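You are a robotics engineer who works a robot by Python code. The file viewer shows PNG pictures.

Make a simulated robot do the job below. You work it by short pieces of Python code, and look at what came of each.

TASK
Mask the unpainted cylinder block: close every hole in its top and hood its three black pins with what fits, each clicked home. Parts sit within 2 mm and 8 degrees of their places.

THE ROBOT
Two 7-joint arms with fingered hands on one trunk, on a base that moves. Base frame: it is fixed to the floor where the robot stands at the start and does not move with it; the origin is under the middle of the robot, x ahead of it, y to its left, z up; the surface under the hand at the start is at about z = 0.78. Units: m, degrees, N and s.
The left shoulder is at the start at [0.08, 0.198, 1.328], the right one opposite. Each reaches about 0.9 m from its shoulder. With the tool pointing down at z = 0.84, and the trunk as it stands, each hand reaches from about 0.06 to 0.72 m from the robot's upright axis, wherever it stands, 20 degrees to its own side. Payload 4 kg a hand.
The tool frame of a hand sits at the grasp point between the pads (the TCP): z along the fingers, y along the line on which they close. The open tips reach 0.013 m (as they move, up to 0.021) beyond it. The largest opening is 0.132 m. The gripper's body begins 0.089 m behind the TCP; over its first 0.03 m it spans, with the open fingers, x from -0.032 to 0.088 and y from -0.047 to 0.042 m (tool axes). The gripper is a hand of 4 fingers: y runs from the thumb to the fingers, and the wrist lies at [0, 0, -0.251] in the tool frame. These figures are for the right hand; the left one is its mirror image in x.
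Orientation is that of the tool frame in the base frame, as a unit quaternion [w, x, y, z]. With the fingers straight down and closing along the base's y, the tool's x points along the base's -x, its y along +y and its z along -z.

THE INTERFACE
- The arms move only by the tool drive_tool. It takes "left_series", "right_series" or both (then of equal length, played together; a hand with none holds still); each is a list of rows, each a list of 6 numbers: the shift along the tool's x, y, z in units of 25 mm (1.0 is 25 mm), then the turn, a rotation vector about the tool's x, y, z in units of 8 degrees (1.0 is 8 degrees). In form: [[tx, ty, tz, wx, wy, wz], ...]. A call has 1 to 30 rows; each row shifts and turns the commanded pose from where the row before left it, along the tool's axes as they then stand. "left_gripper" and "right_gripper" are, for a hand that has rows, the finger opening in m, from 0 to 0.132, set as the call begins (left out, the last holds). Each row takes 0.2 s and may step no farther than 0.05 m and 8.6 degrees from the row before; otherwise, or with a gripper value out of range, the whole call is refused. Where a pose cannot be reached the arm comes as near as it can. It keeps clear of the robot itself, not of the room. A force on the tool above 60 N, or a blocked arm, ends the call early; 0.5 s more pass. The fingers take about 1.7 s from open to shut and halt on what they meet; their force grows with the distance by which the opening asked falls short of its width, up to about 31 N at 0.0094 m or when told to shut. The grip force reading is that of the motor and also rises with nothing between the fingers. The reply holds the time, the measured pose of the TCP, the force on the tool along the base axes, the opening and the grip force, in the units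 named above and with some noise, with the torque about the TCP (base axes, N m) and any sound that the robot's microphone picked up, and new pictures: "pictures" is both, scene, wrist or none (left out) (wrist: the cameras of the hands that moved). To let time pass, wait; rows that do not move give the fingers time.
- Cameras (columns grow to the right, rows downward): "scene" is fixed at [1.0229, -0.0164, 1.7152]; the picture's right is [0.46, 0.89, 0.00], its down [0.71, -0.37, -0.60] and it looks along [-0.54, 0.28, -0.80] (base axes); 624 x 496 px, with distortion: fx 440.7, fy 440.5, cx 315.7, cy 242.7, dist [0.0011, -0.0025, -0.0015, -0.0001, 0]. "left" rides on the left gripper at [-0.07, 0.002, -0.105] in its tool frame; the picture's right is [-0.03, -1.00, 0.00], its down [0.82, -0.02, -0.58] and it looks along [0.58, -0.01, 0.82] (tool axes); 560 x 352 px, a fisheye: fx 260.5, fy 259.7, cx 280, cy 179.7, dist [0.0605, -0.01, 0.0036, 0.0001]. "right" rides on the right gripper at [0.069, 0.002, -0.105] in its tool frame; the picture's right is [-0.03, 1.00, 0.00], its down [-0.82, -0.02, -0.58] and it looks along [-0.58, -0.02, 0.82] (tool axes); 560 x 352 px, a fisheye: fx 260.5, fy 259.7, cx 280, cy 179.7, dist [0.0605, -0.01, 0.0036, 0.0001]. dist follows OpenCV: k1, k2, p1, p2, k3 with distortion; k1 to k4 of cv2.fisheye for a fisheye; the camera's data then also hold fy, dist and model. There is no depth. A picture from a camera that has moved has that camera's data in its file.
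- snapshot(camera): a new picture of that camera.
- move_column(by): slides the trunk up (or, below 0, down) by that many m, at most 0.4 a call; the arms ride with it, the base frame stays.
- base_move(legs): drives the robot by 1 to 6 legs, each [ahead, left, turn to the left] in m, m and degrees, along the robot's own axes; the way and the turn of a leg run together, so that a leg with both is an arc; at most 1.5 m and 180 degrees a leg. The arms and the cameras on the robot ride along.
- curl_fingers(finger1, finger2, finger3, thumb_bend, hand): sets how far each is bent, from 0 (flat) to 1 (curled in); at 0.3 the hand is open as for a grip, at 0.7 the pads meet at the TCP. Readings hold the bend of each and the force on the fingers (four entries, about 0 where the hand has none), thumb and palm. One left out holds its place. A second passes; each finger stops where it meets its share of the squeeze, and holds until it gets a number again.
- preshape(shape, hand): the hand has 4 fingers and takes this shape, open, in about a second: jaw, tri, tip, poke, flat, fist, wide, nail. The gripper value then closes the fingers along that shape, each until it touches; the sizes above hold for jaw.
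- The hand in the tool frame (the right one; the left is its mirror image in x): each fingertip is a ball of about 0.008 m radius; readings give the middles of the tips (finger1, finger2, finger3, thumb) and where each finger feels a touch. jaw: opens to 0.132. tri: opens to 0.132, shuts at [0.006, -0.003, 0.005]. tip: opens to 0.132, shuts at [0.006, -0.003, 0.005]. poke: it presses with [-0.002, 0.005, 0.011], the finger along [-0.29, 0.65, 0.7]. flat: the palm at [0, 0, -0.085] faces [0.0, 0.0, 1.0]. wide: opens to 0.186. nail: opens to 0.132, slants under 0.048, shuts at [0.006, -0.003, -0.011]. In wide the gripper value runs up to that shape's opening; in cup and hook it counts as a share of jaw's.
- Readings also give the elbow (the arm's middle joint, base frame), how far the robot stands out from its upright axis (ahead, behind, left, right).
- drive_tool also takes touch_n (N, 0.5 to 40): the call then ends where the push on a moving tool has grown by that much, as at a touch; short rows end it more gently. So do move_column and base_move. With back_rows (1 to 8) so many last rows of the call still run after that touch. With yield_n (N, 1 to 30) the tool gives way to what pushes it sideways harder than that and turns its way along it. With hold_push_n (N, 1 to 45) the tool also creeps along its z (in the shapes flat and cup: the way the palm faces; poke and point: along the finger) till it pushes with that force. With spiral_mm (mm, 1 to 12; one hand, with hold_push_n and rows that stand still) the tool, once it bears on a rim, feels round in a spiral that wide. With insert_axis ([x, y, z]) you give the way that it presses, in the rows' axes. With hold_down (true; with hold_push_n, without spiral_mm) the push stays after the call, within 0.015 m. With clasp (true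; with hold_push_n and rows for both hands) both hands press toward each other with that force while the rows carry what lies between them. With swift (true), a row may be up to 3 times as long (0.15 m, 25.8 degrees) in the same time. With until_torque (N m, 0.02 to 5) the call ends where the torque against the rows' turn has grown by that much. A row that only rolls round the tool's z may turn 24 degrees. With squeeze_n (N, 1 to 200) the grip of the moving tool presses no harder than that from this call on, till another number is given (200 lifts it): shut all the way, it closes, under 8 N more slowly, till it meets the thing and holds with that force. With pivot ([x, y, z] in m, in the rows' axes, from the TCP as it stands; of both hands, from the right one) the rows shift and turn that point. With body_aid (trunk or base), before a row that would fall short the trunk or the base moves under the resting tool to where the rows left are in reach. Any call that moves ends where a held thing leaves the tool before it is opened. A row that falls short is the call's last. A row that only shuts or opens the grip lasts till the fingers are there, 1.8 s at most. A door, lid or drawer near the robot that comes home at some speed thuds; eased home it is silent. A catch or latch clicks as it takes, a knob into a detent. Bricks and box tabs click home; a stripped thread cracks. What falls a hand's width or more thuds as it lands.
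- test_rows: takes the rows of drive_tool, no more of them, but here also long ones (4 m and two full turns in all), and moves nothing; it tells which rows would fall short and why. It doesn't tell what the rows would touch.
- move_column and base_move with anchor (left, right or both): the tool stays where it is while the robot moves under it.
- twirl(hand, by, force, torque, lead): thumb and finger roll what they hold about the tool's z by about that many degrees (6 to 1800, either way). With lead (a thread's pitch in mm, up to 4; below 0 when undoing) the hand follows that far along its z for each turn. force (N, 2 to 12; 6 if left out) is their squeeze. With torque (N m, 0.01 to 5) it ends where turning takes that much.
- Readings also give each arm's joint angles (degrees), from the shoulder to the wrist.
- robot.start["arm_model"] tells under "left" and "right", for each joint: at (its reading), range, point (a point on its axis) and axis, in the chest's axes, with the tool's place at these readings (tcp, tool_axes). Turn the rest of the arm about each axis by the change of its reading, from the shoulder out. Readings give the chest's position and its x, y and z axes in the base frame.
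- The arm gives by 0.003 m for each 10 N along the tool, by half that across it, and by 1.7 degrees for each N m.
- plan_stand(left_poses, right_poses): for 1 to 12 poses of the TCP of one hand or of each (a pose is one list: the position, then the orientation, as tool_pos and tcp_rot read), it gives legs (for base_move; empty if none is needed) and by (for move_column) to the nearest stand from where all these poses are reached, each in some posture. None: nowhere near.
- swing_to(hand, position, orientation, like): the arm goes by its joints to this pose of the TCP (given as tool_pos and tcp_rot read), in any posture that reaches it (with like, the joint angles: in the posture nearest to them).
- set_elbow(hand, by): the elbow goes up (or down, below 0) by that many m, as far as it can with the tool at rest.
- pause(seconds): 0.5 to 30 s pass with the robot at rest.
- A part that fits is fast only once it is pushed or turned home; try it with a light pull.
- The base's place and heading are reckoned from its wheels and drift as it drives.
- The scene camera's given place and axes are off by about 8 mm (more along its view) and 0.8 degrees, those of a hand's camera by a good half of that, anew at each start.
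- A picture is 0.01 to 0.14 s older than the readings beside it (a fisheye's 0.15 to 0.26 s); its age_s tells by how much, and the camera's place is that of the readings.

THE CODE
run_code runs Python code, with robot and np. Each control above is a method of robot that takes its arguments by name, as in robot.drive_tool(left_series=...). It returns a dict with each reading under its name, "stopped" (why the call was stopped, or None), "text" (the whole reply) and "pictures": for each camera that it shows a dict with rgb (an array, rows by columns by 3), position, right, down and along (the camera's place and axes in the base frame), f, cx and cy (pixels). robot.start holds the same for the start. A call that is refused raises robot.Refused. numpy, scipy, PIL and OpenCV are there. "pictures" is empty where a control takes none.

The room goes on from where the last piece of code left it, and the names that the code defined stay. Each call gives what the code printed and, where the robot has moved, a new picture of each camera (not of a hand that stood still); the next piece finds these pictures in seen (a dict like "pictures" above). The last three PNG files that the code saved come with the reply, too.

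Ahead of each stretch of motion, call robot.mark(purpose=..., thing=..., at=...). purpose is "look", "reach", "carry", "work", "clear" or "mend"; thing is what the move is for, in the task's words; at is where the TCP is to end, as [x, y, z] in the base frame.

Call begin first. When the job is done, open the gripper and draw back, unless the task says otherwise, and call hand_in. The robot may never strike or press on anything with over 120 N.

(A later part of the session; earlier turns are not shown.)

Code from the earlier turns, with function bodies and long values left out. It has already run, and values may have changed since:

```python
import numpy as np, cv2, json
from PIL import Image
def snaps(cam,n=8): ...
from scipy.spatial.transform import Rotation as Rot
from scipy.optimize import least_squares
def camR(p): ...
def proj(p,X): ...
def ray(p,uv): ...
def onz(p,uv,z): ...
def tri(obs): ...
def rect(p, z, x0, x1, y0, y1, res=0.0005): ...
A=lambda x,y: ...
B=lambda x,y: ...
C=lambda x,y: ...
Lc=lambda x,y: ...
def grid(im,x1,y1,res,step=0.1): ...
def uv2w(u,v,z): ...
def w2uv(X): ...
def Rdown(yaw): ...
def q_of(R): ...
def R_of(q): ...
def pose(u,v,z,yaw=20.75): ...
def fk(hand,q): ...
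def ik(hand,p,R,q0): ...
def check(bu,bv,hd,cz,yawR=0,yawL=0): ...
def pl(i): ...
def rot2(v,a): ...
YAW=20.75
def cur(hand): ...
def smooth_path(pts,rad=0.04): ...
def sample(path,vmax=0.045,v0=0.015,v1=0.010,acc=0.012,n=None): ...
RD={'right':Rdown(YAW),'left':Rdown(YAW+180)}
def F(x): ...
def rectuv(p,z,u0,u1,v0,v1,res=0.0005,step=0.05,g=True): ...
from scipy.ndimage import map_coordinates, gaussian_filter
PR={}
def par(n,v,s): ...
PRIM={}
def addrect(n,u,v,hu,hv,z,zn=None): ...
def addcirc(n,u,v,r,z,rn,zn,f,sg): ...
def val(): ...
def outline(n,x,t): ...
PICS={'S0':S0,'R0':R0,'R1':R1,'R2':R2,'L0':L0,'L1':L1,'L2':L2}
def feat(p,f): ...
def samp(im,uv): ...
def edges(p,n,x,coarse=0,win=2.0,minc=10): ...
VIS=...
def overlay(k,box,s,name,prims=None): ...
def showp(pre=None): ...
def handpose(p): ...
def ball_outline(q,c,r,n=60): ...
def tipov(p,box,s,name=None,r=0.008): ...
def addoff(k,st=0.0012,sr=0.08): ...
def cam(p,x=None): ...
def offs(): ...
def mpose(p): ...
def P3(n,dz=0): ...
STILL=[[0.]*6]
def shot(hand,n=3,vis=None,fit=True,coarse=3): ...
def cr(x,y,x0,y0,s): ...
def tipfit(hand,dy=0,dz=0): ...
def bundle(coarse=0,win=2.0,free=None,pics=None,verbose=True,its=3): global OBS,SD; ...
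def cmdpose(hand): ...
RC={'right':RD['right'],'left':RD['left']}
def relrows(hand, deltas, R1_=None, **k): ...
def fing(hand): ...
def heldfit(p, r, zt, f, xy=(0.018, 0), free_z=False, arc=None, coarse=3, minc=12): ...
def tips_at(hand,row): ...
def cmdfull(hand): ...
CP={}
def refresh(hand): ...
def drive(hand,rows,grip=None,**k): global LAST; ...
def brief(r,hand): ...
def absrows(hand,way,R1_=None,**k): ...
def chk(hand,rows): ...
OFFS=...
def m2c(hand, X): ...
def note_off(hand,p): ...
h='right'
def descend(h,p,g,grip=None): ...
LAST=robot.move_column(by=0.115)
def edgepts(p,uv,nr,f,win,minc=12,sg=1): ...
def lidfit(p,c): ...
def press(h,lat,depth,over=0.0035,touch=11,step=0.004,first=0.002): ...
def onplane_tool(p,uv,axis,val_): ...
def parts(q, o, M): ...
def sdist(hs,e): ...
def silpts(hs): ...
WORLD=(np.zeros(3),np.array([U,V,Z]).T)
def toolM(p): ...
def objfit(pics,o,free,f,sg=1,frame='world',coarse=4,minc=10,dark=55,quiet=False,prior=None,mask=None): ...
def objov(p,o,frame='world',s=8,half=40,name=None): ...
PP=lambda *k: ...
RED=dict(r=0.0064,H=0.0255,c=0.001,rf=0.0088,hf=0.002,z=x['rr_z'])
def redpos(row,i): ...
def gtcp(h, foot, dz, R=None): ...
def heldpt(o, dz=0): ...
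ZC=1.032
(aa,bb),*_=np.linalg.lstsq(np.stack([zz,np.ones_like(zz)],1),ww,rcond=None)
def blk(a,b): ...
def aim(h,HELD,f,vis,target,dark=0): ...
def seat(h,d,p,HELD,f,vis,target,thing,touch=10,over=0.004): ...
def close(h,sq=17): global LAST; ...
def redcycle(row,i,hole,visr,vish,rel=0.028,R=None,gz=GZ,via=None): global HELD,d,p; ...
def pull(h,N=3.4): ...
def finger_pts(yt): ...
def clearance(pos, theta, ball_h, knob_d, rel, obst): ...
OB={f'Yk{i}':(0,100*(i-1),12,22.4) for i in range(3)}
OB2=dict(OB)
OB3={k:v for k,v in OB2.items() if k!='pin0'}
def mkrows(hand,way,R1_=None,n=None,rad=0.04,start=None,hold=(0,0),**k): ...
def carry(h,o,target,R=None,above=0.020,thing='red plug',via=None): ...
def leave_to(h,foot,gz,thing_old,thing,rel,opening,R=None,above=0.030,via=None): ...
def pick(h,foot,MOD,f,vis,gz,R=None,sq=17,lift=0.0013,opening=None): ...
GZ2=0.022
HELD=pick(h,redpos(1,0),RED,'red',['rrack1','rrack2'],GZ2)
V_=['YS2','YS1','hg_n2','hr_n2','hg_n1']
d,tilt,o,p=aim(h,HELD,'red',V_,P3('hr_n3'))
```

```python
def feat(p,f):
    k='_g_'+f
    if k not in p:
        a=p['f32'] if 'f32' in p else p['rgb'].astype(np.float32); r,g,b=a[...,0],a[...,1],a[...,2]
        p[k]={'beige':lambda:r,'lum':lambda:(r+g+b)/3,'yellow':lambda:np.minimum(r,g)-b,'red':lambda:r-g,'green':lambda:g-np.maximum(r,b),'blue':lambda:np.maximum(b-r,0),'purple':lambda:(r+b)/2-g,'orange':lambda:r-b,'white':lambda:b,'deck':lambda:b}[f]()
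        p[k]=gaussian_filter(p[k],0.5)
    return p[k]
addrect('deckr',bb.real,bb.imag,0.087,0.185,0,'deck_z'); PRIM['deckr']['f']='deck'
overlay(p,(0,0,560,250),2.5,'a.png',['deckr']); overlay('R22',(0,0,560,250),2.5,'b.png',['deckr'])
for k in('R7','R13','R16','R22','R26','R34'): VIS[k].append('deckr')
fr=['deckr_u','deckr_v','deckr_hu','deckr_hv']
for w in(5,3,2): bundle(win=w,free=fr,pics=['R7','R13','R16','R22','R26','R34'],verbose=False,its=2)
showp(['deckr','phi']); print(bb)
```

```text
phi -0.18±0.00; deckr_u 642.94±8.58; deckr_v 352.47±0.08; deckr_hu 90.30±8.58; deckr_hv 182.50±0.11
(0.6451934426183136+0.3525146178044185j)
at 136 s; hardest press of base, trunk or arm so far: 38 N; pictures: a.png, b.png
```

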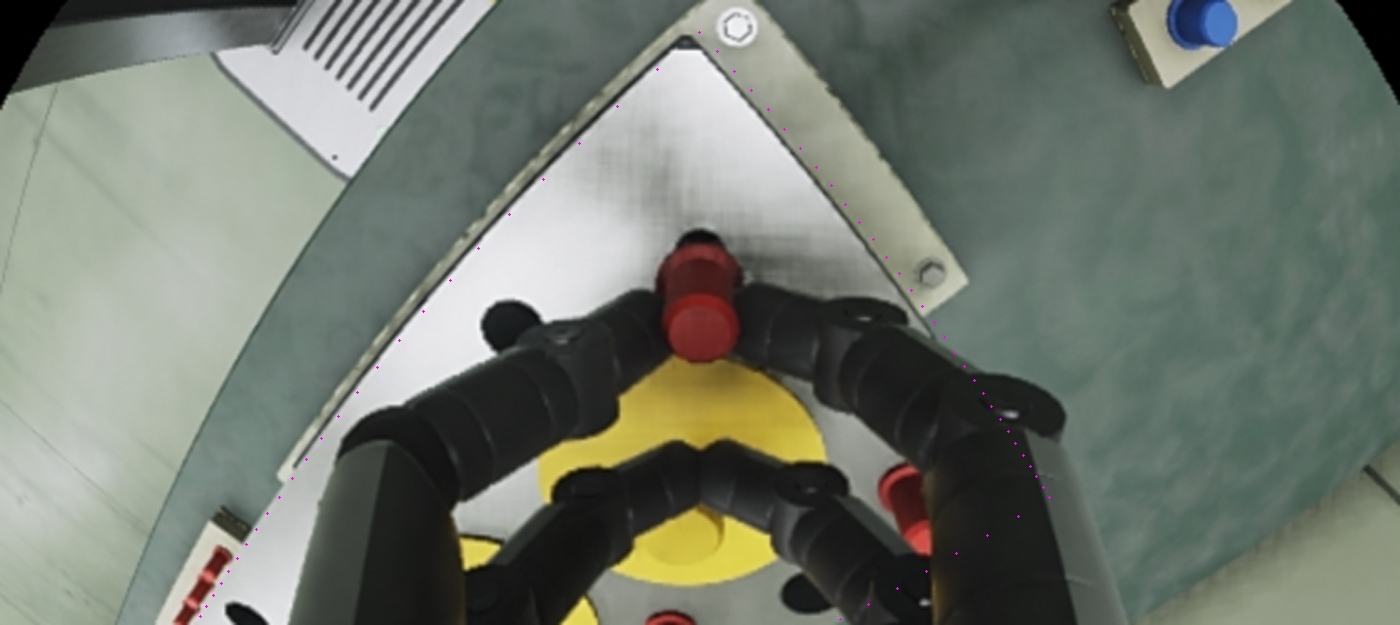

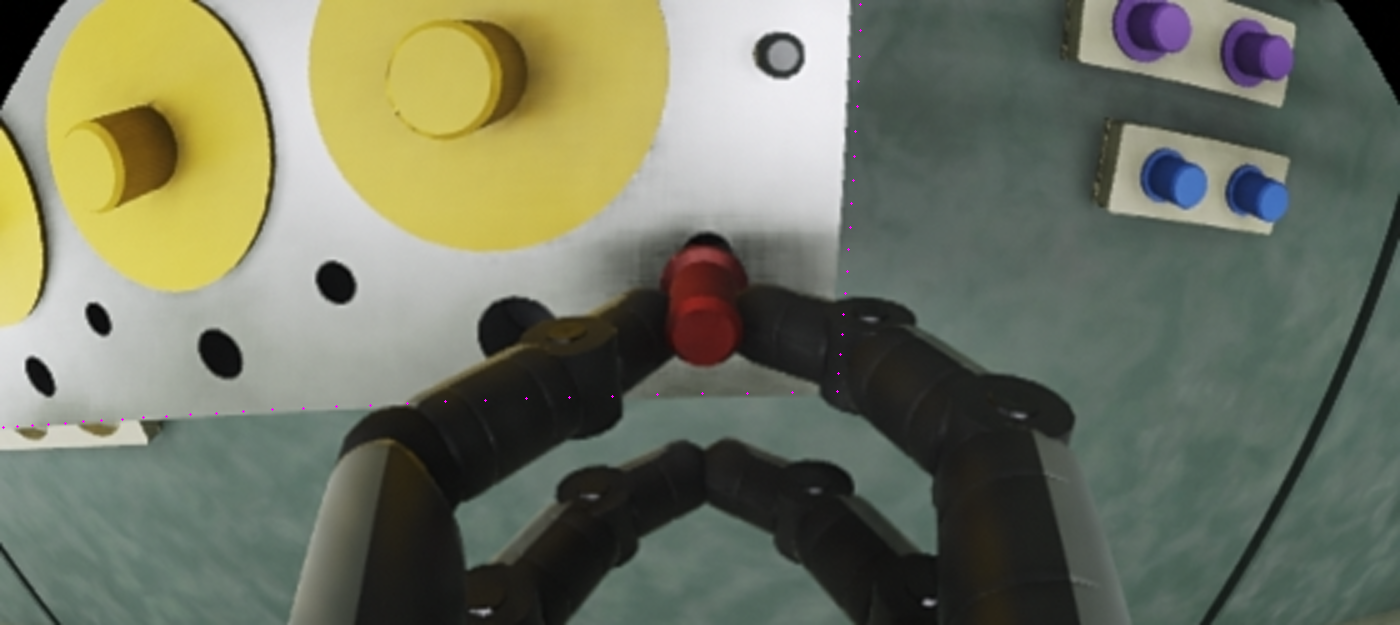

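```python
PR['deckr_u']=[bb.real,bb.real,0.00005]; PR['deckr_hu']=[0.08805,0.08805,0.0001]
def aim(h,HELD,f,vis,target,dark=0):
    p=shot(h,3,vis,coarse=5); note_off(h,p)
    o=objfit([p],HELD,['x','y','a','b'],f,frame='tool',dark=dark); o1=objfit([p],HELD,['x','y'],f,frame='tool',dark=dark)
    T,R=mpose(p); tilt=np.degrees(np.hypot(o['a'],o['b']))
    d=target-(T+R.apply(heldpt(o1) if tilt<2.5 else heldpt(o,-0.006)-[0,0,0.006])); print('  to go, mm',np.round(w2uv(d)*1000,2),'tilt %.1f'%tilt)
    objov(p,o,'tool',s=8,half=40,name='a.png')
    return d,tilt,o,p
V_=['deckr','YS2','YS1','hg_n2']
d,tilt,o,p=aim(h,HELD,'red',V_,P3('hr_n3'))
assert tilt<2.5 and np.hypot(d[0],d[1])<0.0015
print(seat(h,d,p,HELD,'red',V_,P3('hr_n3'),'red plug')); fing(h)
```

```text
R39 deckr:45/0.19 YS2:20/0.24 YS1:15/0.08 hg_n2:13/0.12
  offset mm [0.5 1.3 0.8] [ 0.   -0.01  0.08] R39 hand [0.613  0.4906 1.0022] reading minus that [0.5 0.2 0.2] rot [ -0.02   0.08 -39.93]
  model-cmd mm [-0.3 -0.1  1.9]
x=20.35 y=-0.22 a=1.22 b=1.33 n [90] res 0.15
x=20.15 y=-0.12 n [88] res 0.25
  to go, mm [  0.04  -0.79 -22.01] tilt 1.8
t 137.7 right uvz [0.6135 0.4895 0.9787] rot [  0.1   0.3 -40. ] F [ 0.6 -0.9  7.2] w 0.0064 g 17.7 stop: 
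   >> heard: snap
t 138.5 right uvz [0.6138 0.4892 0.9805] rot [ -0.1   0.1 -39.9] F [ 0.4  3.6 -3.2] w 0.0062 g 17.0 stop: 
  pull 3.2
R40 deckr:44/0.16 YS2:18/0.22 YS1:12/0.10 hg_n2:9/0.18
  offset mm [0.9 0.5 0.1] [-0.02 -0.    0.08] R40 hand [0.6134 0.4899 0.9802] reading minus that [ 0.4 -0.7  0.3] rot [ -0.14   0.1  -39.83]
x=20.69 y=-0.07 a=1.19 b=1.37 n [92] res 0.18
  foot minus seat, mm [-0.05 -0.16  0.02]
True
right_ft_torque: [-0.01, -0.07, -0.08]
right_finger forces: [16.2, 0.0, 0.1, 0.1, 13.3, 0.0]
right_fingertips: [[0.0179, 0.0103, 0.0048], [-0.0177, 0.0042, 0.0045], [-0.0183, -0.0067, 0.0039], [0.0177, -0.0114, 0.0039]]
right_touch: [[0.0186, 0.0067, 0.0055], -, -, [0.0191, -0.0061, 0.0038]]
at 138 s; hardest press of base, trunk or arm so far: 38 N; pictures: scene, right, a.png, b.png
```

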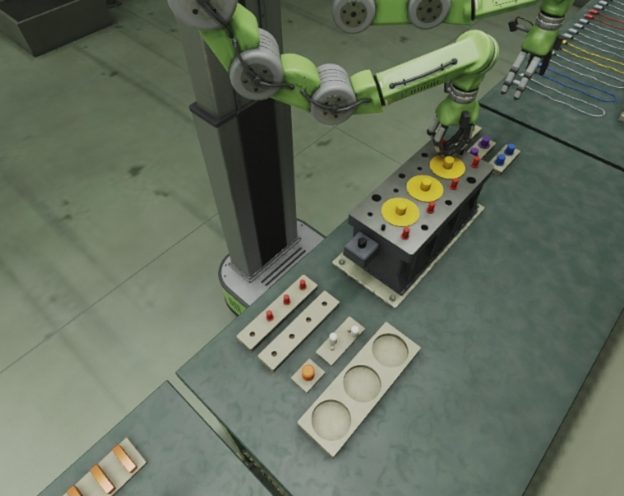

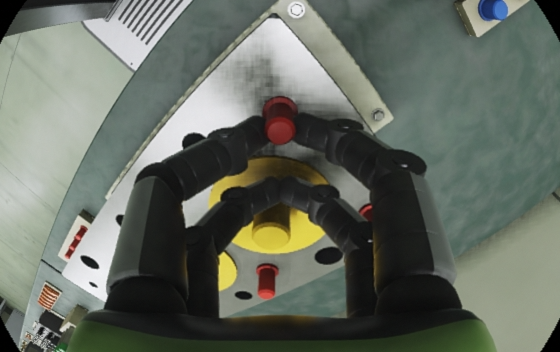

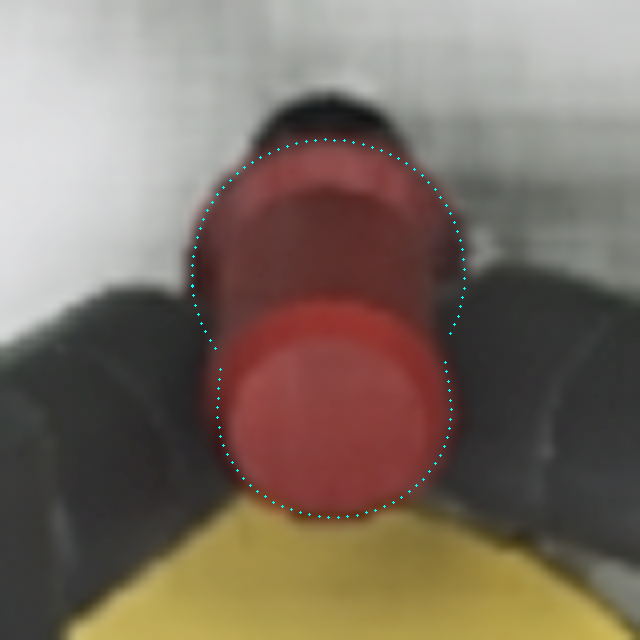

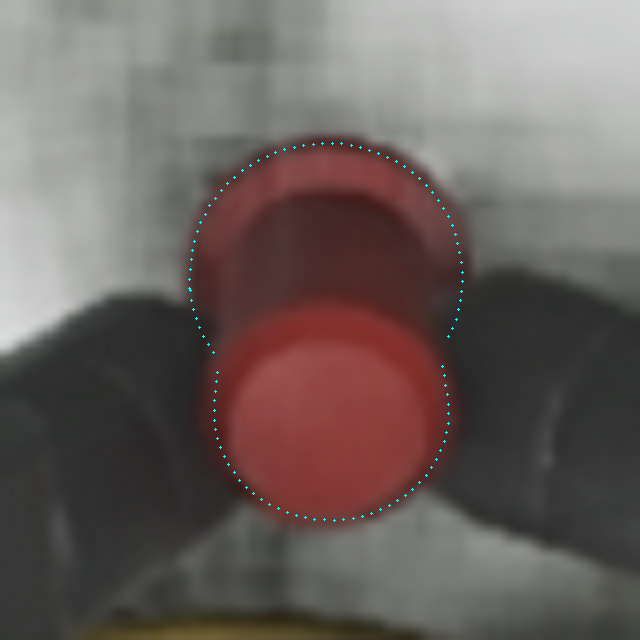

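```python
def redcycle(row,i,hole,visr,vish,th):
    global HELD,d,p
    leave_to(h,redpos(row,i),GZ2,'red plug','red plug',0.024,0.024)
    HELD=pick(h,redpos(row,i),RED,'red',visr,GZ2)
    carry(h,HELD,P3(hole),Rdown(YAW+th))
    d,tilt,o,p=aim(h,HELD,'red',vish,P3(hole))
    assert tilt<3 and np.hypot(d[0],d[1])<0.003 and o['_res']<0.4
    assert seat(h,d,p,HELD,'red',vish,P3(hole),'red plug')
redcycle(1,1,'hr_n2',['rrack1','rrack2'],['deckr','YS2','YS1','hg_n1','hg_n2','hb_n0','hr_n1'],-20)
```

```text
t 140.6 right uvz [0.6135 0.4888 0.9806] rot [ -0.    0.1 -39.9] F [-0.2  0.1 -0.4] w 0.0249 g 0.1 stop: 
t 144.3 right uvz [0.6066 0.0459 1.0119] rot [  0.1  -0.1 -11.5] F [ 0.4 -0.  -0.2] w 0.0244 g 0.0 stop: 
   >> right hand out of reach, approached as far as the arm can: row 13 (row 13: the arm would meet the robot's body; short by 0.008 m and 1.0 degrees)
R41 rrack1:72/0.11 rrack2:72/0.08
  offset mm [0.7 0.7 2.5] [-0.01 -0.03  0.03] R41 hand [0.6058 0.0456 1.0124] reading minus that [ 0.8  0.3 -0.5] rot [  0.17  -0.06 -11.42]
  model-cmd mm [ 43.  127.4 162.4]
x=543.17 y=-84.51 n [44] res 0.12
  part minus model [-0.  -0.1  0. ]
Traceback (most recent call last):
  File "code58", line 10, in <module>
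    redcycle(1,1,'hr_n2',['rrack1','rrack2'],['deckr','YS2','YS1','hg_n1','hg_n2','hb_n0','hr_n1'],-20)
    ~~~~~~~~^^^^^^^^^^^^^^^^^^^^^^^^^^^^^^^^^^^^^^^^^^^^^^^^^^^^^^^^^^^^^^^^^^^^^^^^^^^^^^^^^^^^^^^^^^^
  File "code58", line 5, in redcycle
    HELD=pick(h,redpos(row,i),RED,'red',visr,GZ2)
  File "code55", line 35, in pick
    g=gtcp(h,f2,gz,R); assert np.linalg.norm((g-mpose(p)[0])[:2])<0.005
                              ^^^^^^^^^^^^^^^^^^^^^^^^^^^^^^^^^^^^^^^^^
AssertionError
at 144 s; hardest press of base, trunk or arm so far: 38 N; pictures: scene, right
```

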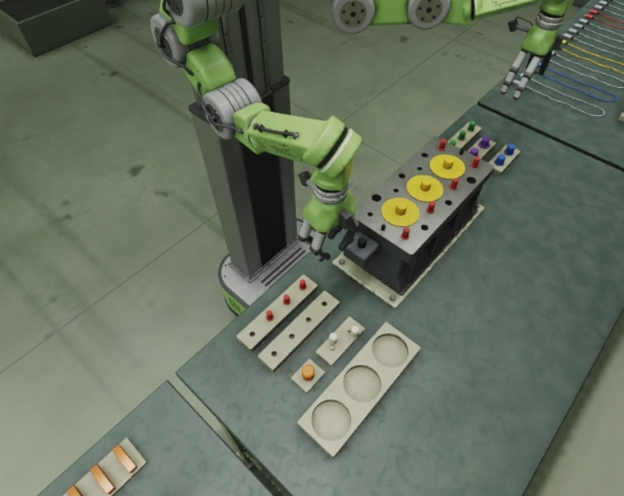

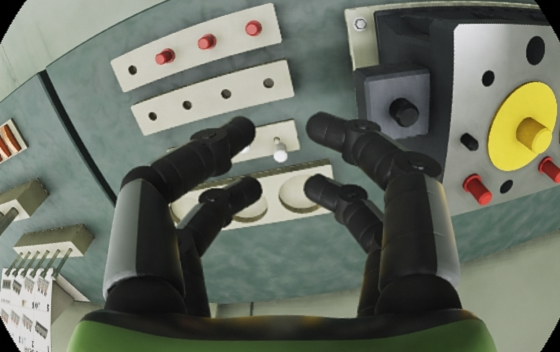

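```python
OFFS[h].pop(); VIS.pop('R41')
print('\n'.join(l for l in LAST['text'].split('\n') if not l.startswith('left_')))
CP[h],RC[h]=cmdfull(h)
_drive=drive
def drive(hand,rows,grip=None,**k):
    r=_drive(hand,rows,grip,**k)
    if 'out of reach' in r['text'] or 'leant' in r['text']:
        CP[hand],RC[hand]=cmdfull(hand); raise RuntimeError('fell short or leant')
    return r
g=gtcp(h,redpos(1,1),GZ2); hov=m2c(h,g+[0,0,0.03])
rows=absrows(h,[uv2w(0.605,0.02,0.94),hov+[0,0,0.03],hov],RD[h],rad=0.035,v0=0.015,v1=0.005,acc=0.01,hold=(0,2))+STILL*3
print(robot.test_rows(right_series=rows)['text'])
```

```text
time_s: 144.3
right_tool_pos: [0.551, 0.2578, 1.0119]
right_tcp_rot: [0.001, -0.081, 0.997, 0.001]
right_ft_force: [0.4, 0.1, -0.2]
right_ft_torque: [0.01, 0.03, -0.02]
right_gripper_width: 0.0244
right_grip_force: 0.0
right_shape: tip
right_bend: [0.62, 0.63, 0.63, 0.62]
right_finger forces: [0.1, 0.0, 0.0, 0.1, 0.0, 0.0]
right_fingertips: [[0.0183, 0.0194, 0.0065], [-0.0176, 0.0193, 0.0046], [-0.0191, -0.0192, 0.0053], [0.0178, -0.0193, 0.005]]
right_joint angles: [7.1, -39.0, 82.8, 70.1, 117.9, 150.5, 31.9]
right_elbow: [0.2618, 0.1857, 1.1718]
right hand out of reach, approached as far as the arm can: row 13 (row 13: the arm would meet the robot's body; short by 0.008 m and 1.0 degrees)
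right joints allow a turn about the tool's z of: [150.0, -30.0]
trunk travel left (down, up): [-0.809, 0.031]
robot x, y, heading: [0.0839, 0.3361, 20.6]
stands out: [0.504, 0.275, 0.6, 0.301]
chest position: [0.0852, 0.3399, 1.3986]
chest axes: [[0.9367, 0.3502, -0.0016], [-0.3503, 0.9367, -0.0008], [0.0012, 0.0013, 1.0]]
hardest press of base, trunk or arm so far: 38 N
right cmd [0.6065 0.0473 1.0104] [ -0.022   0.017 -11.358] [1.0002 1.0001 0.9997]
every row is in reach
right fingertips at the last pose, as now bent (base frame): [[0.531, 0.135, 0.844], [0.565, 0.148, 0.845], [0.579, 0.111, 0.845], [0.545, 0.097, 0.845]]
at 144 s; hardest press of base, trunk or arm so far: 38 N; pictures: scene
```

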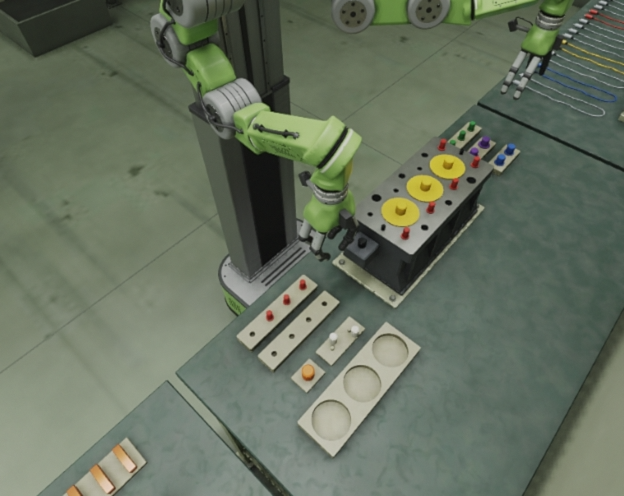

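```python
robot.mark(purpose="reach",thing="red plug",at=F(g)); drive(h,rows)
UMIN=0.655
def carry(h,o,target,R=None,above=0.020,thing='red plug',via=None):
    R=R or RD[h]; seat=target-R.apply(heldpt(o)); hov=m2c(h,seat+[0,0,above]); a=w2uv(CP[h]); b=w2uv(hov)
    side=0.06 if h=='right' else 0.64
    way=[CP[h]+[0,0,0.06],uv2w(max(0.5*(a[0]+b[0]),UMIN),(min if h=='right' else max)(side,a[1]+(0.15 if h=='right' else -0.15)),ZC+0.008)]
    way+= (via or [])+[np.r_[hov[:2],max(ZC+0.002,hov[2]+0.015)],hov]
    rows=absrows(h,way,R,rad=0.035,v0=0.008,v1=0.005,acc=0.009,hold=(2,2))+STILL*3
    chk(h,rows); robot.mark(purpose="carry",thing=thing,at=F(seat)); drive(h,rows)
def leave_to(h,foot,gz,thing_old,thing,rel,opening,R=None,above=0.030,via=None):
    R=R or RD[h]; g=gtcp(h,foot,gz,R); hov=m2c(h,g+[0,0,above]); b=w2uv(hov)
    top=np.r_[CP[h][:2],ZC]
    side=uv2w(max(b[0],UMIN),min(0.07,b[1]+0.15),ZC-0.01) if h=='right' else uv2w(max(b[0],UMIN),max(0.64,b[1]-0.15),ZC-0.01)
    way=[top]+(via or [])+[side,hov+[0,0,0.035],hov]
    rows=absrows(h,way,R,rad=0.035,v0=0.012,v1=0.005,acc=0.01,hold=(2,2))+STILL*3
    chk(h,rows)
    robot.mark(purpose="clear",thing=thing_old,at=F(top)); drive(h,STILL,rel)
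    robot.mark(purpose="reach",thing=thing,at=F(g)); drive(h,rows)
HELD=pick(h,redpos(1,1),RED,'red',['rrack1','rrack2'],GZ2)
carry(h,HELD,P3('hr_n2'),Rdown(YAW-20)); print(LAST['right_joint angles'])
V_=['deckr','YS2','YS1','hg_n1','hg_n2','hb_n0','hr_n1']
d,tilt,o,p=aim(h,HELD,'red',V_,P3('hr_n2'))
assert tilt<3 and np.hypot(d[0],d[1])<0.003 and o['_res']<0.4
assert seat(h,d,p,HELD,'red',V_,P3('hr_n2'),'red plug')
```

```text
t 146.8 right uvz [ 0.5633 -0.0819  0.8506] rot [-0.   0.1  0.1] F [-0.2  0.3 -0.1] w 0.0244 g 0.1 stop: 
R42 rrack1:62/0.13 rrack2:33/0.09
  offset mm [-0.5 -0.9  2.2] [-0.01 -0.02  0.  ] R42 hand [ 0.5625 -0.0845  0.8509] reading minus that [ 0.8  2.6 -0.3] rot [0.11 0.14 0.14]
  model-cmd mm [-0.3 -2.6  0.9]
x=542.94 y=-84.70 n [80] res 0.13
  part minus model [-0.2 -0.3  0. ]
t 148.0 right uvz [ 0.5604 -0.0824  0.8207] rot [-0.   0.1 -0. ] F [-0.4  0.1 -0.3] w 0.0244 g 0.1 stop: 
t 149.8 right uvz [ 0.5605 -0.0826  0.8208] rot [-0.   0.1  0.1] F [-0.4 -0.8  0.4] w 0.0071 g 16.9 stop: 
  fingers [14.3, 0.0, 0.1, 0.0, 14.2, 0.0] [0.0171, 0.0124, 0.0041] [0.0184, -0.0122, 0.0041]
R43 rrack1:55/0.09 rrack2:28/0.08
  offset mm [-0.3 -0.9  0.9] [ 0.   -0.03 -0.04] R43 hand [ 0.5596 -0.0846  0.8208] reading minus that [0.8 2.  0. ] rot [0.06 0.2  0.17]
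  model-cmd mm [-1.8 -2.6  0.2]
  foot by rack [16.6 -0.  21.3]
x=16.53 y=0.34 n [78] res 0.16
t 154.5 right uvz [0.6126 0.3979 0.9988] rot [  0.    0.  -19.7] F [0.8 0.1 0.5] w 0.007 g 17.3 stop: 
[-43.0, 5.7, 41.7, 69.1, 111.6, 157.5, 84.1]
R44 deckr:50/0.25 YS2:28/0.19 YS1:16/0.06 hg_n1:20/0.12 hg_n2:20/0.21 hb_n0:20/0.13 hr_n1:12/0.13
  offset mm [-0.3 -0.4  1.1] [ 0.02 -0.04 -0.02] R44 hand [0.6121 0.3971 0.9993] reading minus that [ 0.5  0.8 -0.5] rot [  0.08  -0.04 -19.66]
  model-cmd mm [-1.1 -0.7 -0.2]
x=15.50 y=0.70 a=-2.03 b=-1.46 n [71] res 0.12
x=15.75 y=0.35 n [63] res 0.19
  to go, mm [  0.25   0.16 -19.36] tilt 2.5
t 156.4 right uvz [0.6129 0.398  0.9785] rot [  0.1   0.1 -19.7] F [-3.5 -1.3  7.6] w 0.0074 g 17.2 stop: 
   >> heard: snap
t 157.1 right uvz [0.6124 0.3982 0.9794] rot [  0.    0.  -19.7] F [-0.8  2.8 -3.9] w 0.007 g 16.7 stop: 
  pull 3.9
R45 deckr:46/0.19 YS2:23/0.20 YS1:15/0.18 hg_n1:20/0.11 hg_n2:20/0.26 hb_n0:20/0.18 hr_n1:8/0.11
  offset mm [ 1.2  0.8 -0.3] [0.04 0.01 0.03] R45 hand [0.6125 0.3978 0.9798] reading minus that [-0.1  0.3 -0.4] rot [ -0.01   0.05 -19.66]
x=15.91 y=0.50 a=0.13 b=-0.22 n [64] res 0.12
  foot minus seat, mm [-0.02 -0.04 -0.12]
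at 157 s; hardest press of base, trunk or arm so far: 38 N; pictures: scene, right, a.png, b.png
```

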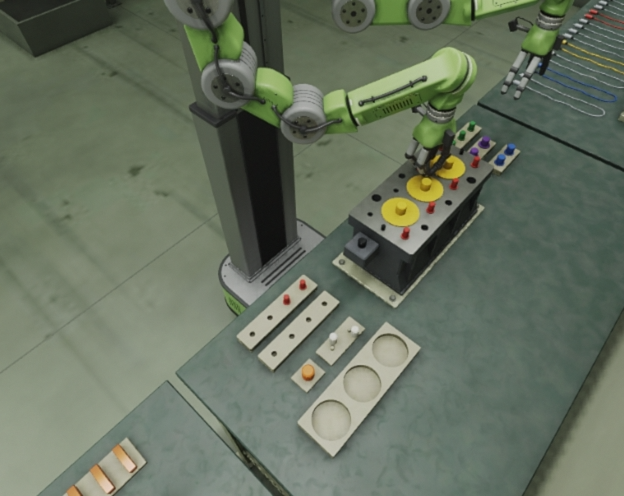

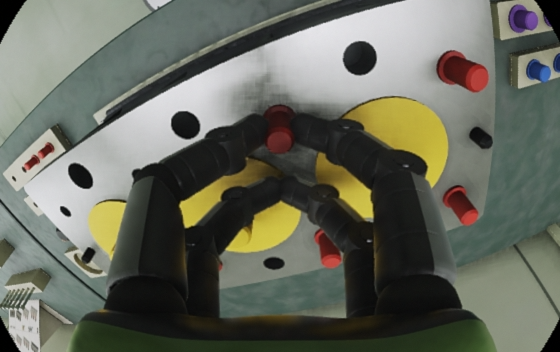

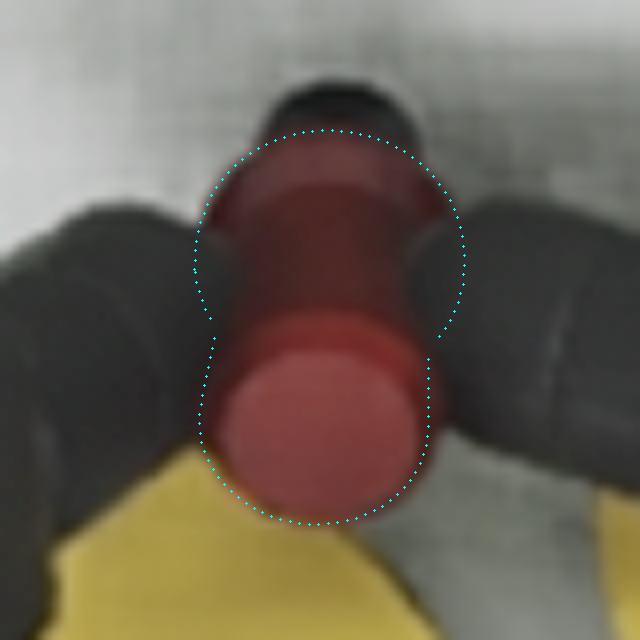

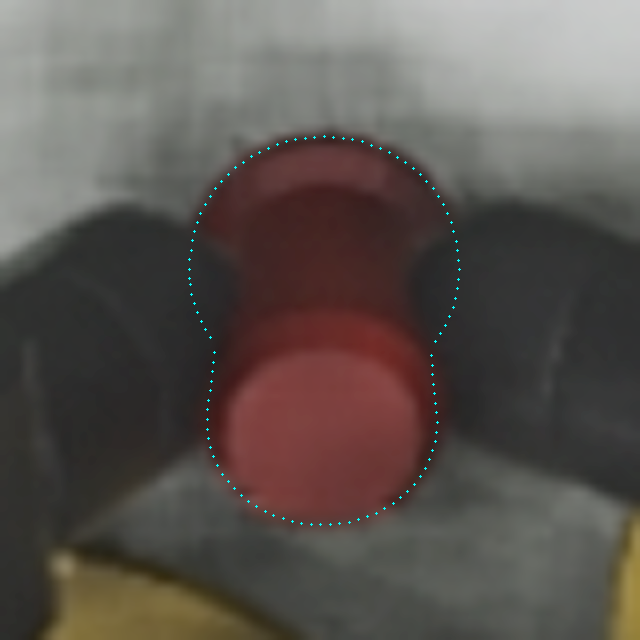

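```python
GX=0.0184
def leave_grasp(h,foot,gz,thing_old,thing,rel,off,R=None,via=None,opening=None):
    R=R or RD[h]; g=gtcp(h,foot,gz,R); gc=g-off; b=w2uv(gc)
    top=np.r_[CP[h][:2],ZC]
    side=uv2w(max(b[0],UMIN),min(0.07,b[1]+0.15),ZC-0.01) if h=='right' else uv2w(max(b[0],UMIN),max(0.64,b[1]-0.15),ZC-0.01)
    way=[top]+(via or [])+[side,gc+[0,0,0.075],gc]
    rows=absrows(h,way,R,rad=0.035,v0=0.012,v1=0.004,acc=0.007,hold=(2,4))+STILL*2
    chk(h,rows)
    robot.mark(purpose="clear",thing=thing_old,at=F(top)); drive(h,STILL,rel)
    robot.mark(purpose="reach",thing=thing,at=F(g)); drive(h,rows)
def grasp(h,foot,MOD,f,vis,sq=17,lift=0.0013,tol=0.0016):
    assert abs(LAST[h+'_ft_force'][2])<3
    p=shot(h,3,vis,coarse=5); note_off(h,p); f_=w2uv(foot)
    o=objfit([p],dict(MOD,x=f_[0],y=f_[1],z=f_[2]),['x','y'],f); f2=uv2w(o['x'],o['y'],o['z'])
    T,R_=mpose(p); zt=R_.inv().apply(f2-T); print('  part minus model',np.round(w2uv(f2-foot)*1000,1),'in tool',np.round(zt*1000,1))
    assert abs(abs(zt[0])-GX)<tol and abs(zt[1])<0.003 and o['_res']<0.5
    close(h,sq)
    p=shot(h,3,vis,coarse=3); note_off(h,p); T,R_=mpose(p); zt=R_.inv().apply(f2-T); print('  foot by rack',np.round(zt*1000,1))
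    return objfit([p],dict(MOD,x=zt[0],y=-zt[1],z=-zt[2]+lift,piv=zt[2]-0.005),['x','y'],f,frame='tool',dark=0)
ROFF=uv2w(-0.0013,-0.0023,0.0011)
def redcycle(row,i,hole,visr,vish,th):
    global HELD,d,p
    leave_grasp(h,redpos(row,i),GZ2,'red plug','red plug',0.024,ROFF)
    HELD=grasp(h,redpos(row,i),RED,'red',visr)
    carry(h,HELD,P3(hole),Rdown(YAW+th)); print(LAST['right_joint angles'])
    d,tilt,o,p=aim(h,HELD,'red',vish,P3(hole))
    assert tilt<3 and np.hypot(d[0],d[1])<0.003 and o['_res']<0.4
    assert seat(h,d,p,HELD,'red',vish,P3(hole),'red plug')
redcycle(1,2,'hr_n1',['rrack1','rrack2'],['deckr','YS0','YS1','hg_n1','hg_n2','hb_n0','hr_n0'],-20)
```

```text
t 159.2 right uvz [0.6121 0.3986 0.9789] rot [  0.    0.  -19.7] F [ 0.9 -0.4  0.4] w 0.0234 g 0.1 stop: 
t 163.8 right uvz [ 0.5627 -0.028   0.8202] rot [ 0.1  0.1 -0.1] F [-0.4  0.  -0.3] w 0.0242 g 0.1 stop: 
R46 rrack1:61/0.16 rrack2:35/0.13
  offset mm [-1.1 -0.5 -1.2] [ 0.02 -0.01 -0.01] R46 hand [ 0.5619 -0.0286  0.8205] reading minus that [ 0.7  0.6 -0.3] rot [0.14 0.19 0.02]
  model-cmd mm [-1.1 -2.4  0.1]
x=542.97 y=-28.43 n [98] res 0.17
  part minus model [-0.4 -0.   0. ] in tool [18.9  0.1 21. ]
t 165.5 right uvz [ 0.5628 -0.0279  0.8202] rot [ 0.1  0.1 -0.1] F [ 0.3  0.5 -0.4] w 0.0065 g 8.9 stop: 
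  fingers [6.7, 0.1, 0.1, 0.1, 6.6, 0.1] [0.0188, 0.0118, 0.0049] [0.0201, -0.0124, 0.005]
R47 rrack1:59/0.16 rrack2:32/0.09
  offset mm [-1.3 -0.5 -1. ] [ 0.02 -0.02 -0.  ] R47 hand [ 0.5619 -0.0286  0.8206] reading minus that [ 1.   0.7 -0.4] rot [0.14 0.2  0.03]
  model-cmd mm [-1.2 -2.5  0.2]
  foot by rack [18.8  0.1 21.1]
x=19.56 y=0.48 n [89] res 0.22
t 169.7 right uvz [0.6159 0.2959 0.9975] rot [ -0.1  -0.2 -19.8] F [-0.5  0.2 -0.6] w 0.0061 g 17.0 stop: 
[-32.0, -12.6, 57.7, 72.2, 108.9, 160.3, 70.6]
R48 deckr:33/0.25 YS0:15/0.10 YS1:32/0.12 hg_n1:20/0.07 hg_n2:14/0.29 hb_n0:20/0.23 hr_n0:16/0.16
  offset mm [-0.6  1.  -0.2] [ 0.05 -0.03 -0.  ] R48 hand [0.6153 0.2958 0.9991] reading minus that [ 0.6  0.1 -1.6] rot [ -0.05  -0.24 -19.71]
  model-cmd mm [-0.6 -1.2 -0.3]
x=19.60 y=0.21 a=0.20 b=1.94 n [76] res 0.13
x=19.54 y=0.30 n [79] res 0.28
  to go, mm [  0.13   0.58 -19.35] tilt 2.0
t 171.8 right uvz [0.6149 0.2979 0.9783] rot [  0.1   0.  -19.7] F [-2.4  0.6  8.5] w 0.0066 g 17.0 stop: 
   >> heard: snap
t 172.9 right uvz [0.6157 0.2973 0.9804] rot [ -0.2  -0.4 -19.8] F [ 1.4  1.3 -7.2] w 0.0059 g 16.7 stop: 
  pull 7.2
R49 deckr:33/0.22 YS0:13/0.17 YS1:23/0.13 hg_n1:20/0.08 hg_n2:9/0.23 hb_n0:20/0.23 hr_n0:13/0.09
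  offset mm [ 0.5 -0.3  0.1] [ 0.01 -0.    0.02] R49 hand [0.6152 0.2961 0.9805] reading minus that [ 0.5  1.2 -0.1] rot [  0.02  -0.43 -19.74]
x=19.82 y=-0.05 a=0.82 b=0.93 n [87] res 0.18
  foot minus seat, mm [-0.16 -0.18  0.66]
at 173 s; hardest press of base, trunk or arm so far: 38 N; pictures: scene, right, a.png, b.png
```

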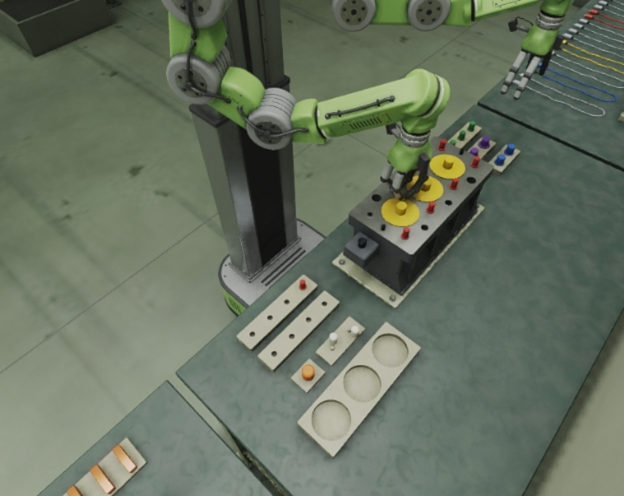

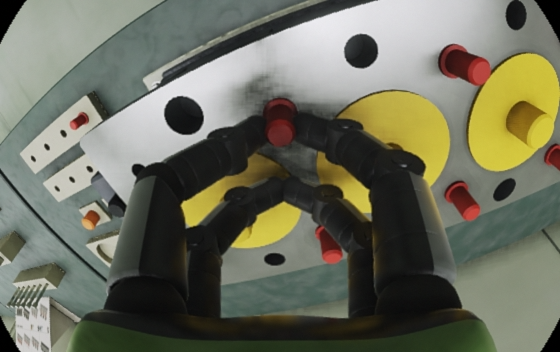

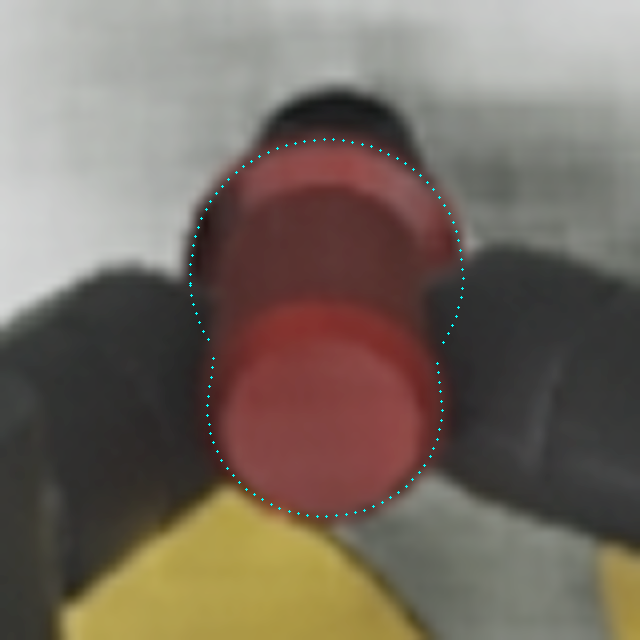

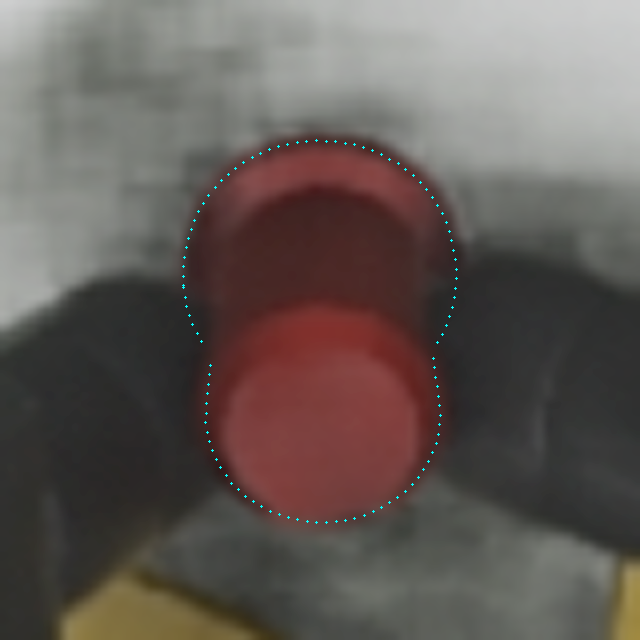

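```python
def pull(h):
    f=np.array(LAST[h+'_ft_force']); d=np.array([f[0]*0.00008,f[1]*0.00008,0.0037+0.00027*max(f[2],3)])
    r=drive(h,absrows(h,[CP[h]+d],n=1)+STILL*2); return -r[h+'_ft_force'][2]
ROFF=uv2w(-0.0011,-0.0023,0.0007)
redcycle(1,3,'hr_n0',['rrack1','rrack2'],['deckr','YS0','YS1','hb_n0','hg_n1'],40)
```

```text
t 175.2 right uvz [0.6151 0.297  0.9805] rot [ -0.2  -0.3 -19.8] F [ 0.  -0.4 -0.3] w 0.0246 g 0.0 stop: 
t 179.1 right uvz [0.5622 0.0294 0.8205] rot [-0.1  0.1 -0. ] F [-0.2  0.2  0.3] w 0.0246 g 0.1 stop: 
R50 rrack1:60/0.16 rrack2:46/0.09
  offset mm [0.7 0.5 1.7] [ 0.02 -0.04  0.04] R50 hand [0.5614 0.0271 0.8217] reading minus that [ 0.8  2.4 -1.2] rot [-0.05  0.14  0.02]
  model-cmd mm [-1.7 -2.8  0.9]
x=543.39 y=27.84 n [97] res 0.19
  part minus model [-0.2  0.3  0. ] in tool [17.9  0.8 22.3]
t 180.8 right uvz [0.562  0.0294 0.8205] rot [-0.1  0.1 -0. ] F [-0.5 -0.7 -0.5] w 0.0056 g 16.9 stop: 
  fingers [13.3, 0.1, 0.1, 0.0, 13.2, 0.1] [0.0183, 0.0131, 0.0049] [0.0192, -0.0109, 0.0044]
R51 rrack1:60/0.15 rrack2:35/0.08
  offset mm [0.2 0.5 1.2] [ 0.02 -0.03  0.05] R51 hand [0.5607 0.0272 0.8213] reading minus that [ 1.3  2.2 -0.8] rot [-0.04  0.14  0.03]
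  model-cmd mm [-2.3 -2.6  0.5]
  foot by rack [17.3  0.6 21.8]
x=17.87 y=-0.77 n [92] res 0.16
t 184.4 right uvz [0.6099 0.2132 1.0003] rot [ 0.1  0.1 40.2] F [-0.3 -0.3 -0.1] w 0.0057 g 17.7 stop: 
[-20.7, -31.8, 79.2, 65.0, 120.5, 147.4, 10.7]
R52 deckr:45/0.27 YS0:21/0.11 YS1:10/0.22 hb_n0:9/0.46
  offset mm [ 0.1 -0.6  0.2] [-0.01 -0.01 -0.02] R52 hand [0.6103 0.2116 1.    ] reading minus that [-0.5  1.6  0.3] rot [ 0.11  0.26 40.14]
  model-cmd mm [-0.7 -2.8  0.1]
x=17.96 y=-0.69 a=0.05 b=-0.73 n [89] res 0.10
x=18.06 y=-0.70 n [89] res 0.16
  to go, mm [  0.65   2.03 -19.65] tilt 0.7
t 186.4 right uvz [0.6105 0.2165 0.9791] rot [ 0.1  0.1 40.2] F [-0.6 -0.5  6.1] w 0.0059 g 16.5 stop: 
   >> heard: snap
t 187.1 right uvz [0.6103 0.2154 0.9801] rot [ 0.1  0.1 40.2] F [-1.3 -0.5 -2.6] w 0.0057 g 16.7 stop: 
  pull 2.6
R53 deckr:41/0.34 YS0:26/0.18 YS1:9/0.08 hg_n1:11/0.32
  offset mm [ 1.2 -0.8 -0.5] [ 0.01  0.03 -0.02] R53 hand [0.611  0.2138 0.9799] reading minus that [-0.7  1.6  0.2] rot [ 0.1   0.27 40.14]
x=18.21 y=-0.65 a=0.54 b=0.01 n [87] res 0.16
  foot minus seat, mm [ 0.01 -0.05 -0.43]
at 187 s; hardest press of base, trunk or arm so far: 38 N; pictures: scene, right, a.png, b.png
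```

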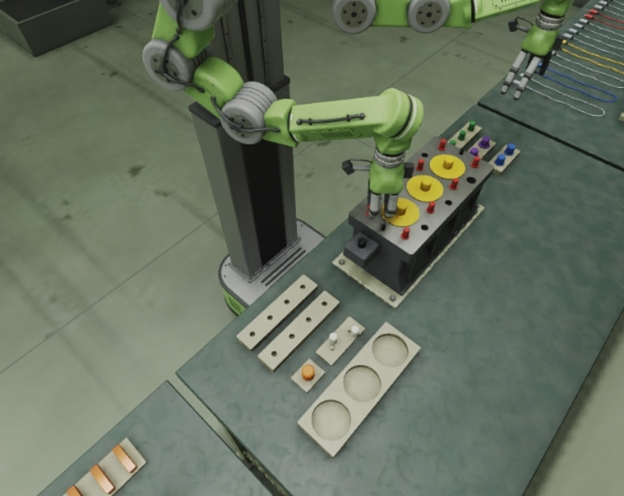

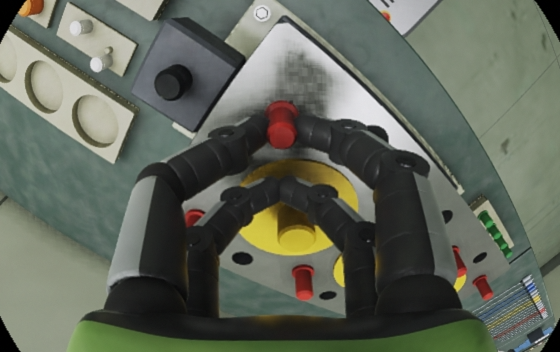

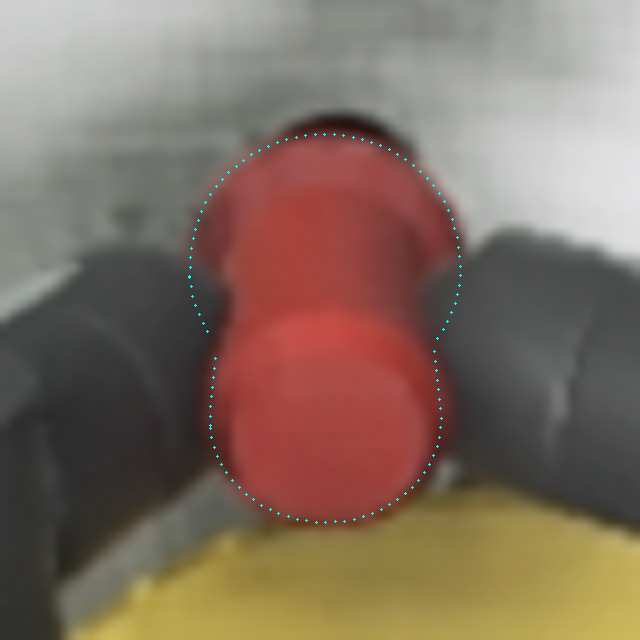

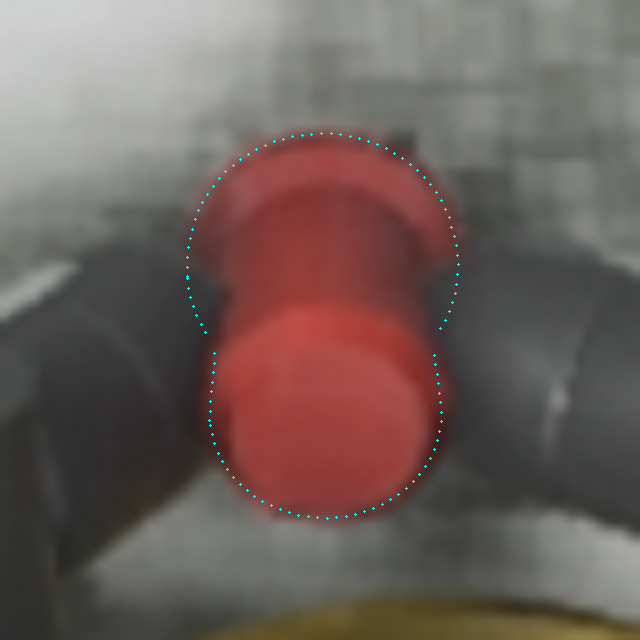

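```python
def grad(p,uv,nr,o,f,sg):
    w=uv[:,None,:]+o[None,:,None]*nr[:,None,:]
    if f=='rgb':
        if '_rgbs' not in p: p['_rgbs']=[gaussian_filter(np.sqrt(p['f32'][...,c]*160),0.5) for c in range(3)]
        pr=np.stack([samp(im,w) for im in p['_rgbs']],-1); d=pr[:,:-8]-pr[:,8:]; m_=d.mean(-1,keepdims=True)
        return np.sqrt(m_[...,0]**2+3*((d-m_)**2).sum(-1))
    pr=samp(feat(p,f)*sg,w); return pr[:,:-8]-pr[:,8:]
def edgepts(p,uv,nr,f,win,minc=12,sg=1):
    o=np.arange(-win-1,win+1.01,0.25); gr=grad(p,uv,nr,o,f,sg); oo=o[4:-4]
    kk=gr.argmax(1); gm=gr.max(1); wg=np.clip(gr-0.6*gm[:,None],0,None)*(abs(oo[None,:]-oo[kk][:,None])<1.6); off=(wg*oo).sum(1)/np.maximum(wg.sum(1),1e-9)
    e=uv+off[:,None]*nr; return e,(kk>0)&(kk<len(oo)-1)&(gm>minc),samp(feat(p,'lum'),e+3*nr)
def objfit(pics,o,free,f,sg=1,frame='world',coarse=4,minc=10,dark=55,quiet=False,prior=None,mask=None):
    o=dict(o); qs=[cam(p) for p in pics]; Ms=[WORLD if frame=='world' else toolM(p) for p in pics]; o0=dict(o)
    for it,win in enumerate((2,2,1.5,1.25)):
        E=[]
        for p,q,M in zip(pics,qs,Ms):
            uv,nr=silpts(parts(q,o,M)); H_,W_=p['rgb'].shape[:2]
            ok=(uv[:,0]>2)&(uv[:,0]<W_-3)&(uv[:,1]>2)&(uv[:,1]<H_-3); uv,nr=uv[ok],nr[ok]
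            if not len(uv): E.append(np.zeros((0,2))); continue
            if it==0 and coarse:
                g_=np.arange(-coarse,coarse+.1,1.); best=-1e9; o9=np.arange(-1,1.01,0.25)
                for a in g_:
                    for b in g_:
                        s=np.clip(grad(p,uv+[a,b],nr,o9,f,sg),-15,30 if f=='rgb' else 50).mean()-0.02*(a*a+b*b)
                        if s>best: best,sh=s,np.array([a,b])
                uv=uv+sh
            e,good,lo=edgepts(p,uv,nr,f,win,minc,sg); good&=lo>dark
            if mask is not None: good&=mask(p,e)
            E.append(e[good])
        def res(a):
            oo=dict(o,**dict(zip(free,a)))
            r_=[sdist(parts(q,oo,M),e) for q,M,e in zip(qs,Ms,E) if len(e)]
            if prior: r_.append(np.array([(oo[k]-o0[k])/s*0.3 for k,s in prior.items()]))
            return np.concatenate(r_)
        s=least_squares(res,[o.get(k,0) for k in free],x_scale=[0.02 if k in 'ab' else 0.001 for k in free],loss='cauchy',f_scale=0.35 if it else 1.5)
        o.update(zip(free,s.x))
    o['_res']=np.median(abs(s.fun)); o['_n']=[len(e) for e in E]; o['_E']=E
    if not quiet: print(' '.join('%s=%.2f'%(k,np.degrees(o[k]) if k in 'ab' else o[k]*1000) for k in free),'n',o['_n'],'res %.2f'%o['_res'])
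    return o
x=val()
WH=dict(r=0.0083,H=0.028,c=0.0012,z=x['low_z'])
w2=objfit(PP('R2','R3','R19','R21'),dict(WH,x=0.7137,y=0.0195),['x','y','r','H'],'rgb',coarse=3,minc=8)
w1=objfit(PP('R0','R16','R24','R25'),dict(w2,x=0.6865,y=-0.0265),['x','y'],'rgb',coarse=4,minc=8)
orr=objfit(PP('R0','R16','R17','R32'),dict(r=0.0135,H=0.028,c=0.002,z=x['low_z'],x=0.6982,y=-0.1232),['x','y','r','H'],'rgb')
peg=objfit(PP('R2','R3'),dict(r=0.0035,H=0.006,c=0.0005,z=x['low_z'],x=0.6985,y=0.017),['x','y','r','H'],'rgb',minc=6)
addrect('boss',0.6247,0.1415,0.0285,0.028,0.926); PRIM['boss']['f']='deck'
bp=objfit(PP('R16','R17','R52','R53'),dict(r=0.010,H=0.021,c=0.0015,z=0.926,x=0.625,y=0.14),['x','y','z','r','H'],'lum',-1,minc=8,dark=45)
Image.fromarray(np.vstack([np.hstack([objov(PICS[k],o_,s=5,half=32) for k,o_ in (('R21',w2),('R3',w2),('R25',w1),('R16',w1))]),np.hstack([objov(PICS[k],o_,s=5,half=32) for k,o_ in (('R32',orr),('R3',peg),('R17',bp),('R53',bp))])])).save('a.png')
```

```text
x=713.44 y=19.24 r=9.00 H=27.26 n [53, 63, 65, 77] res 0.20
x=687.62 y=-27.10 n [31, 45, 68, 47] res 0.26
x=698.63 y=-123.64 r=13.50 H=28.56 n [55, 57, 58, 85] res 0.22
x=698.55 y=17.80 r=4.54 H=91.51 n [18, 27] res 0.12
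x=624.39 y=140.51 z=929.87 r=9.80 H=16.91 n [85, 84, 84, 90] res 0.10
at 187 s; hardest press of base, trunk or arm so far: 38 N; pictures: a.png
```

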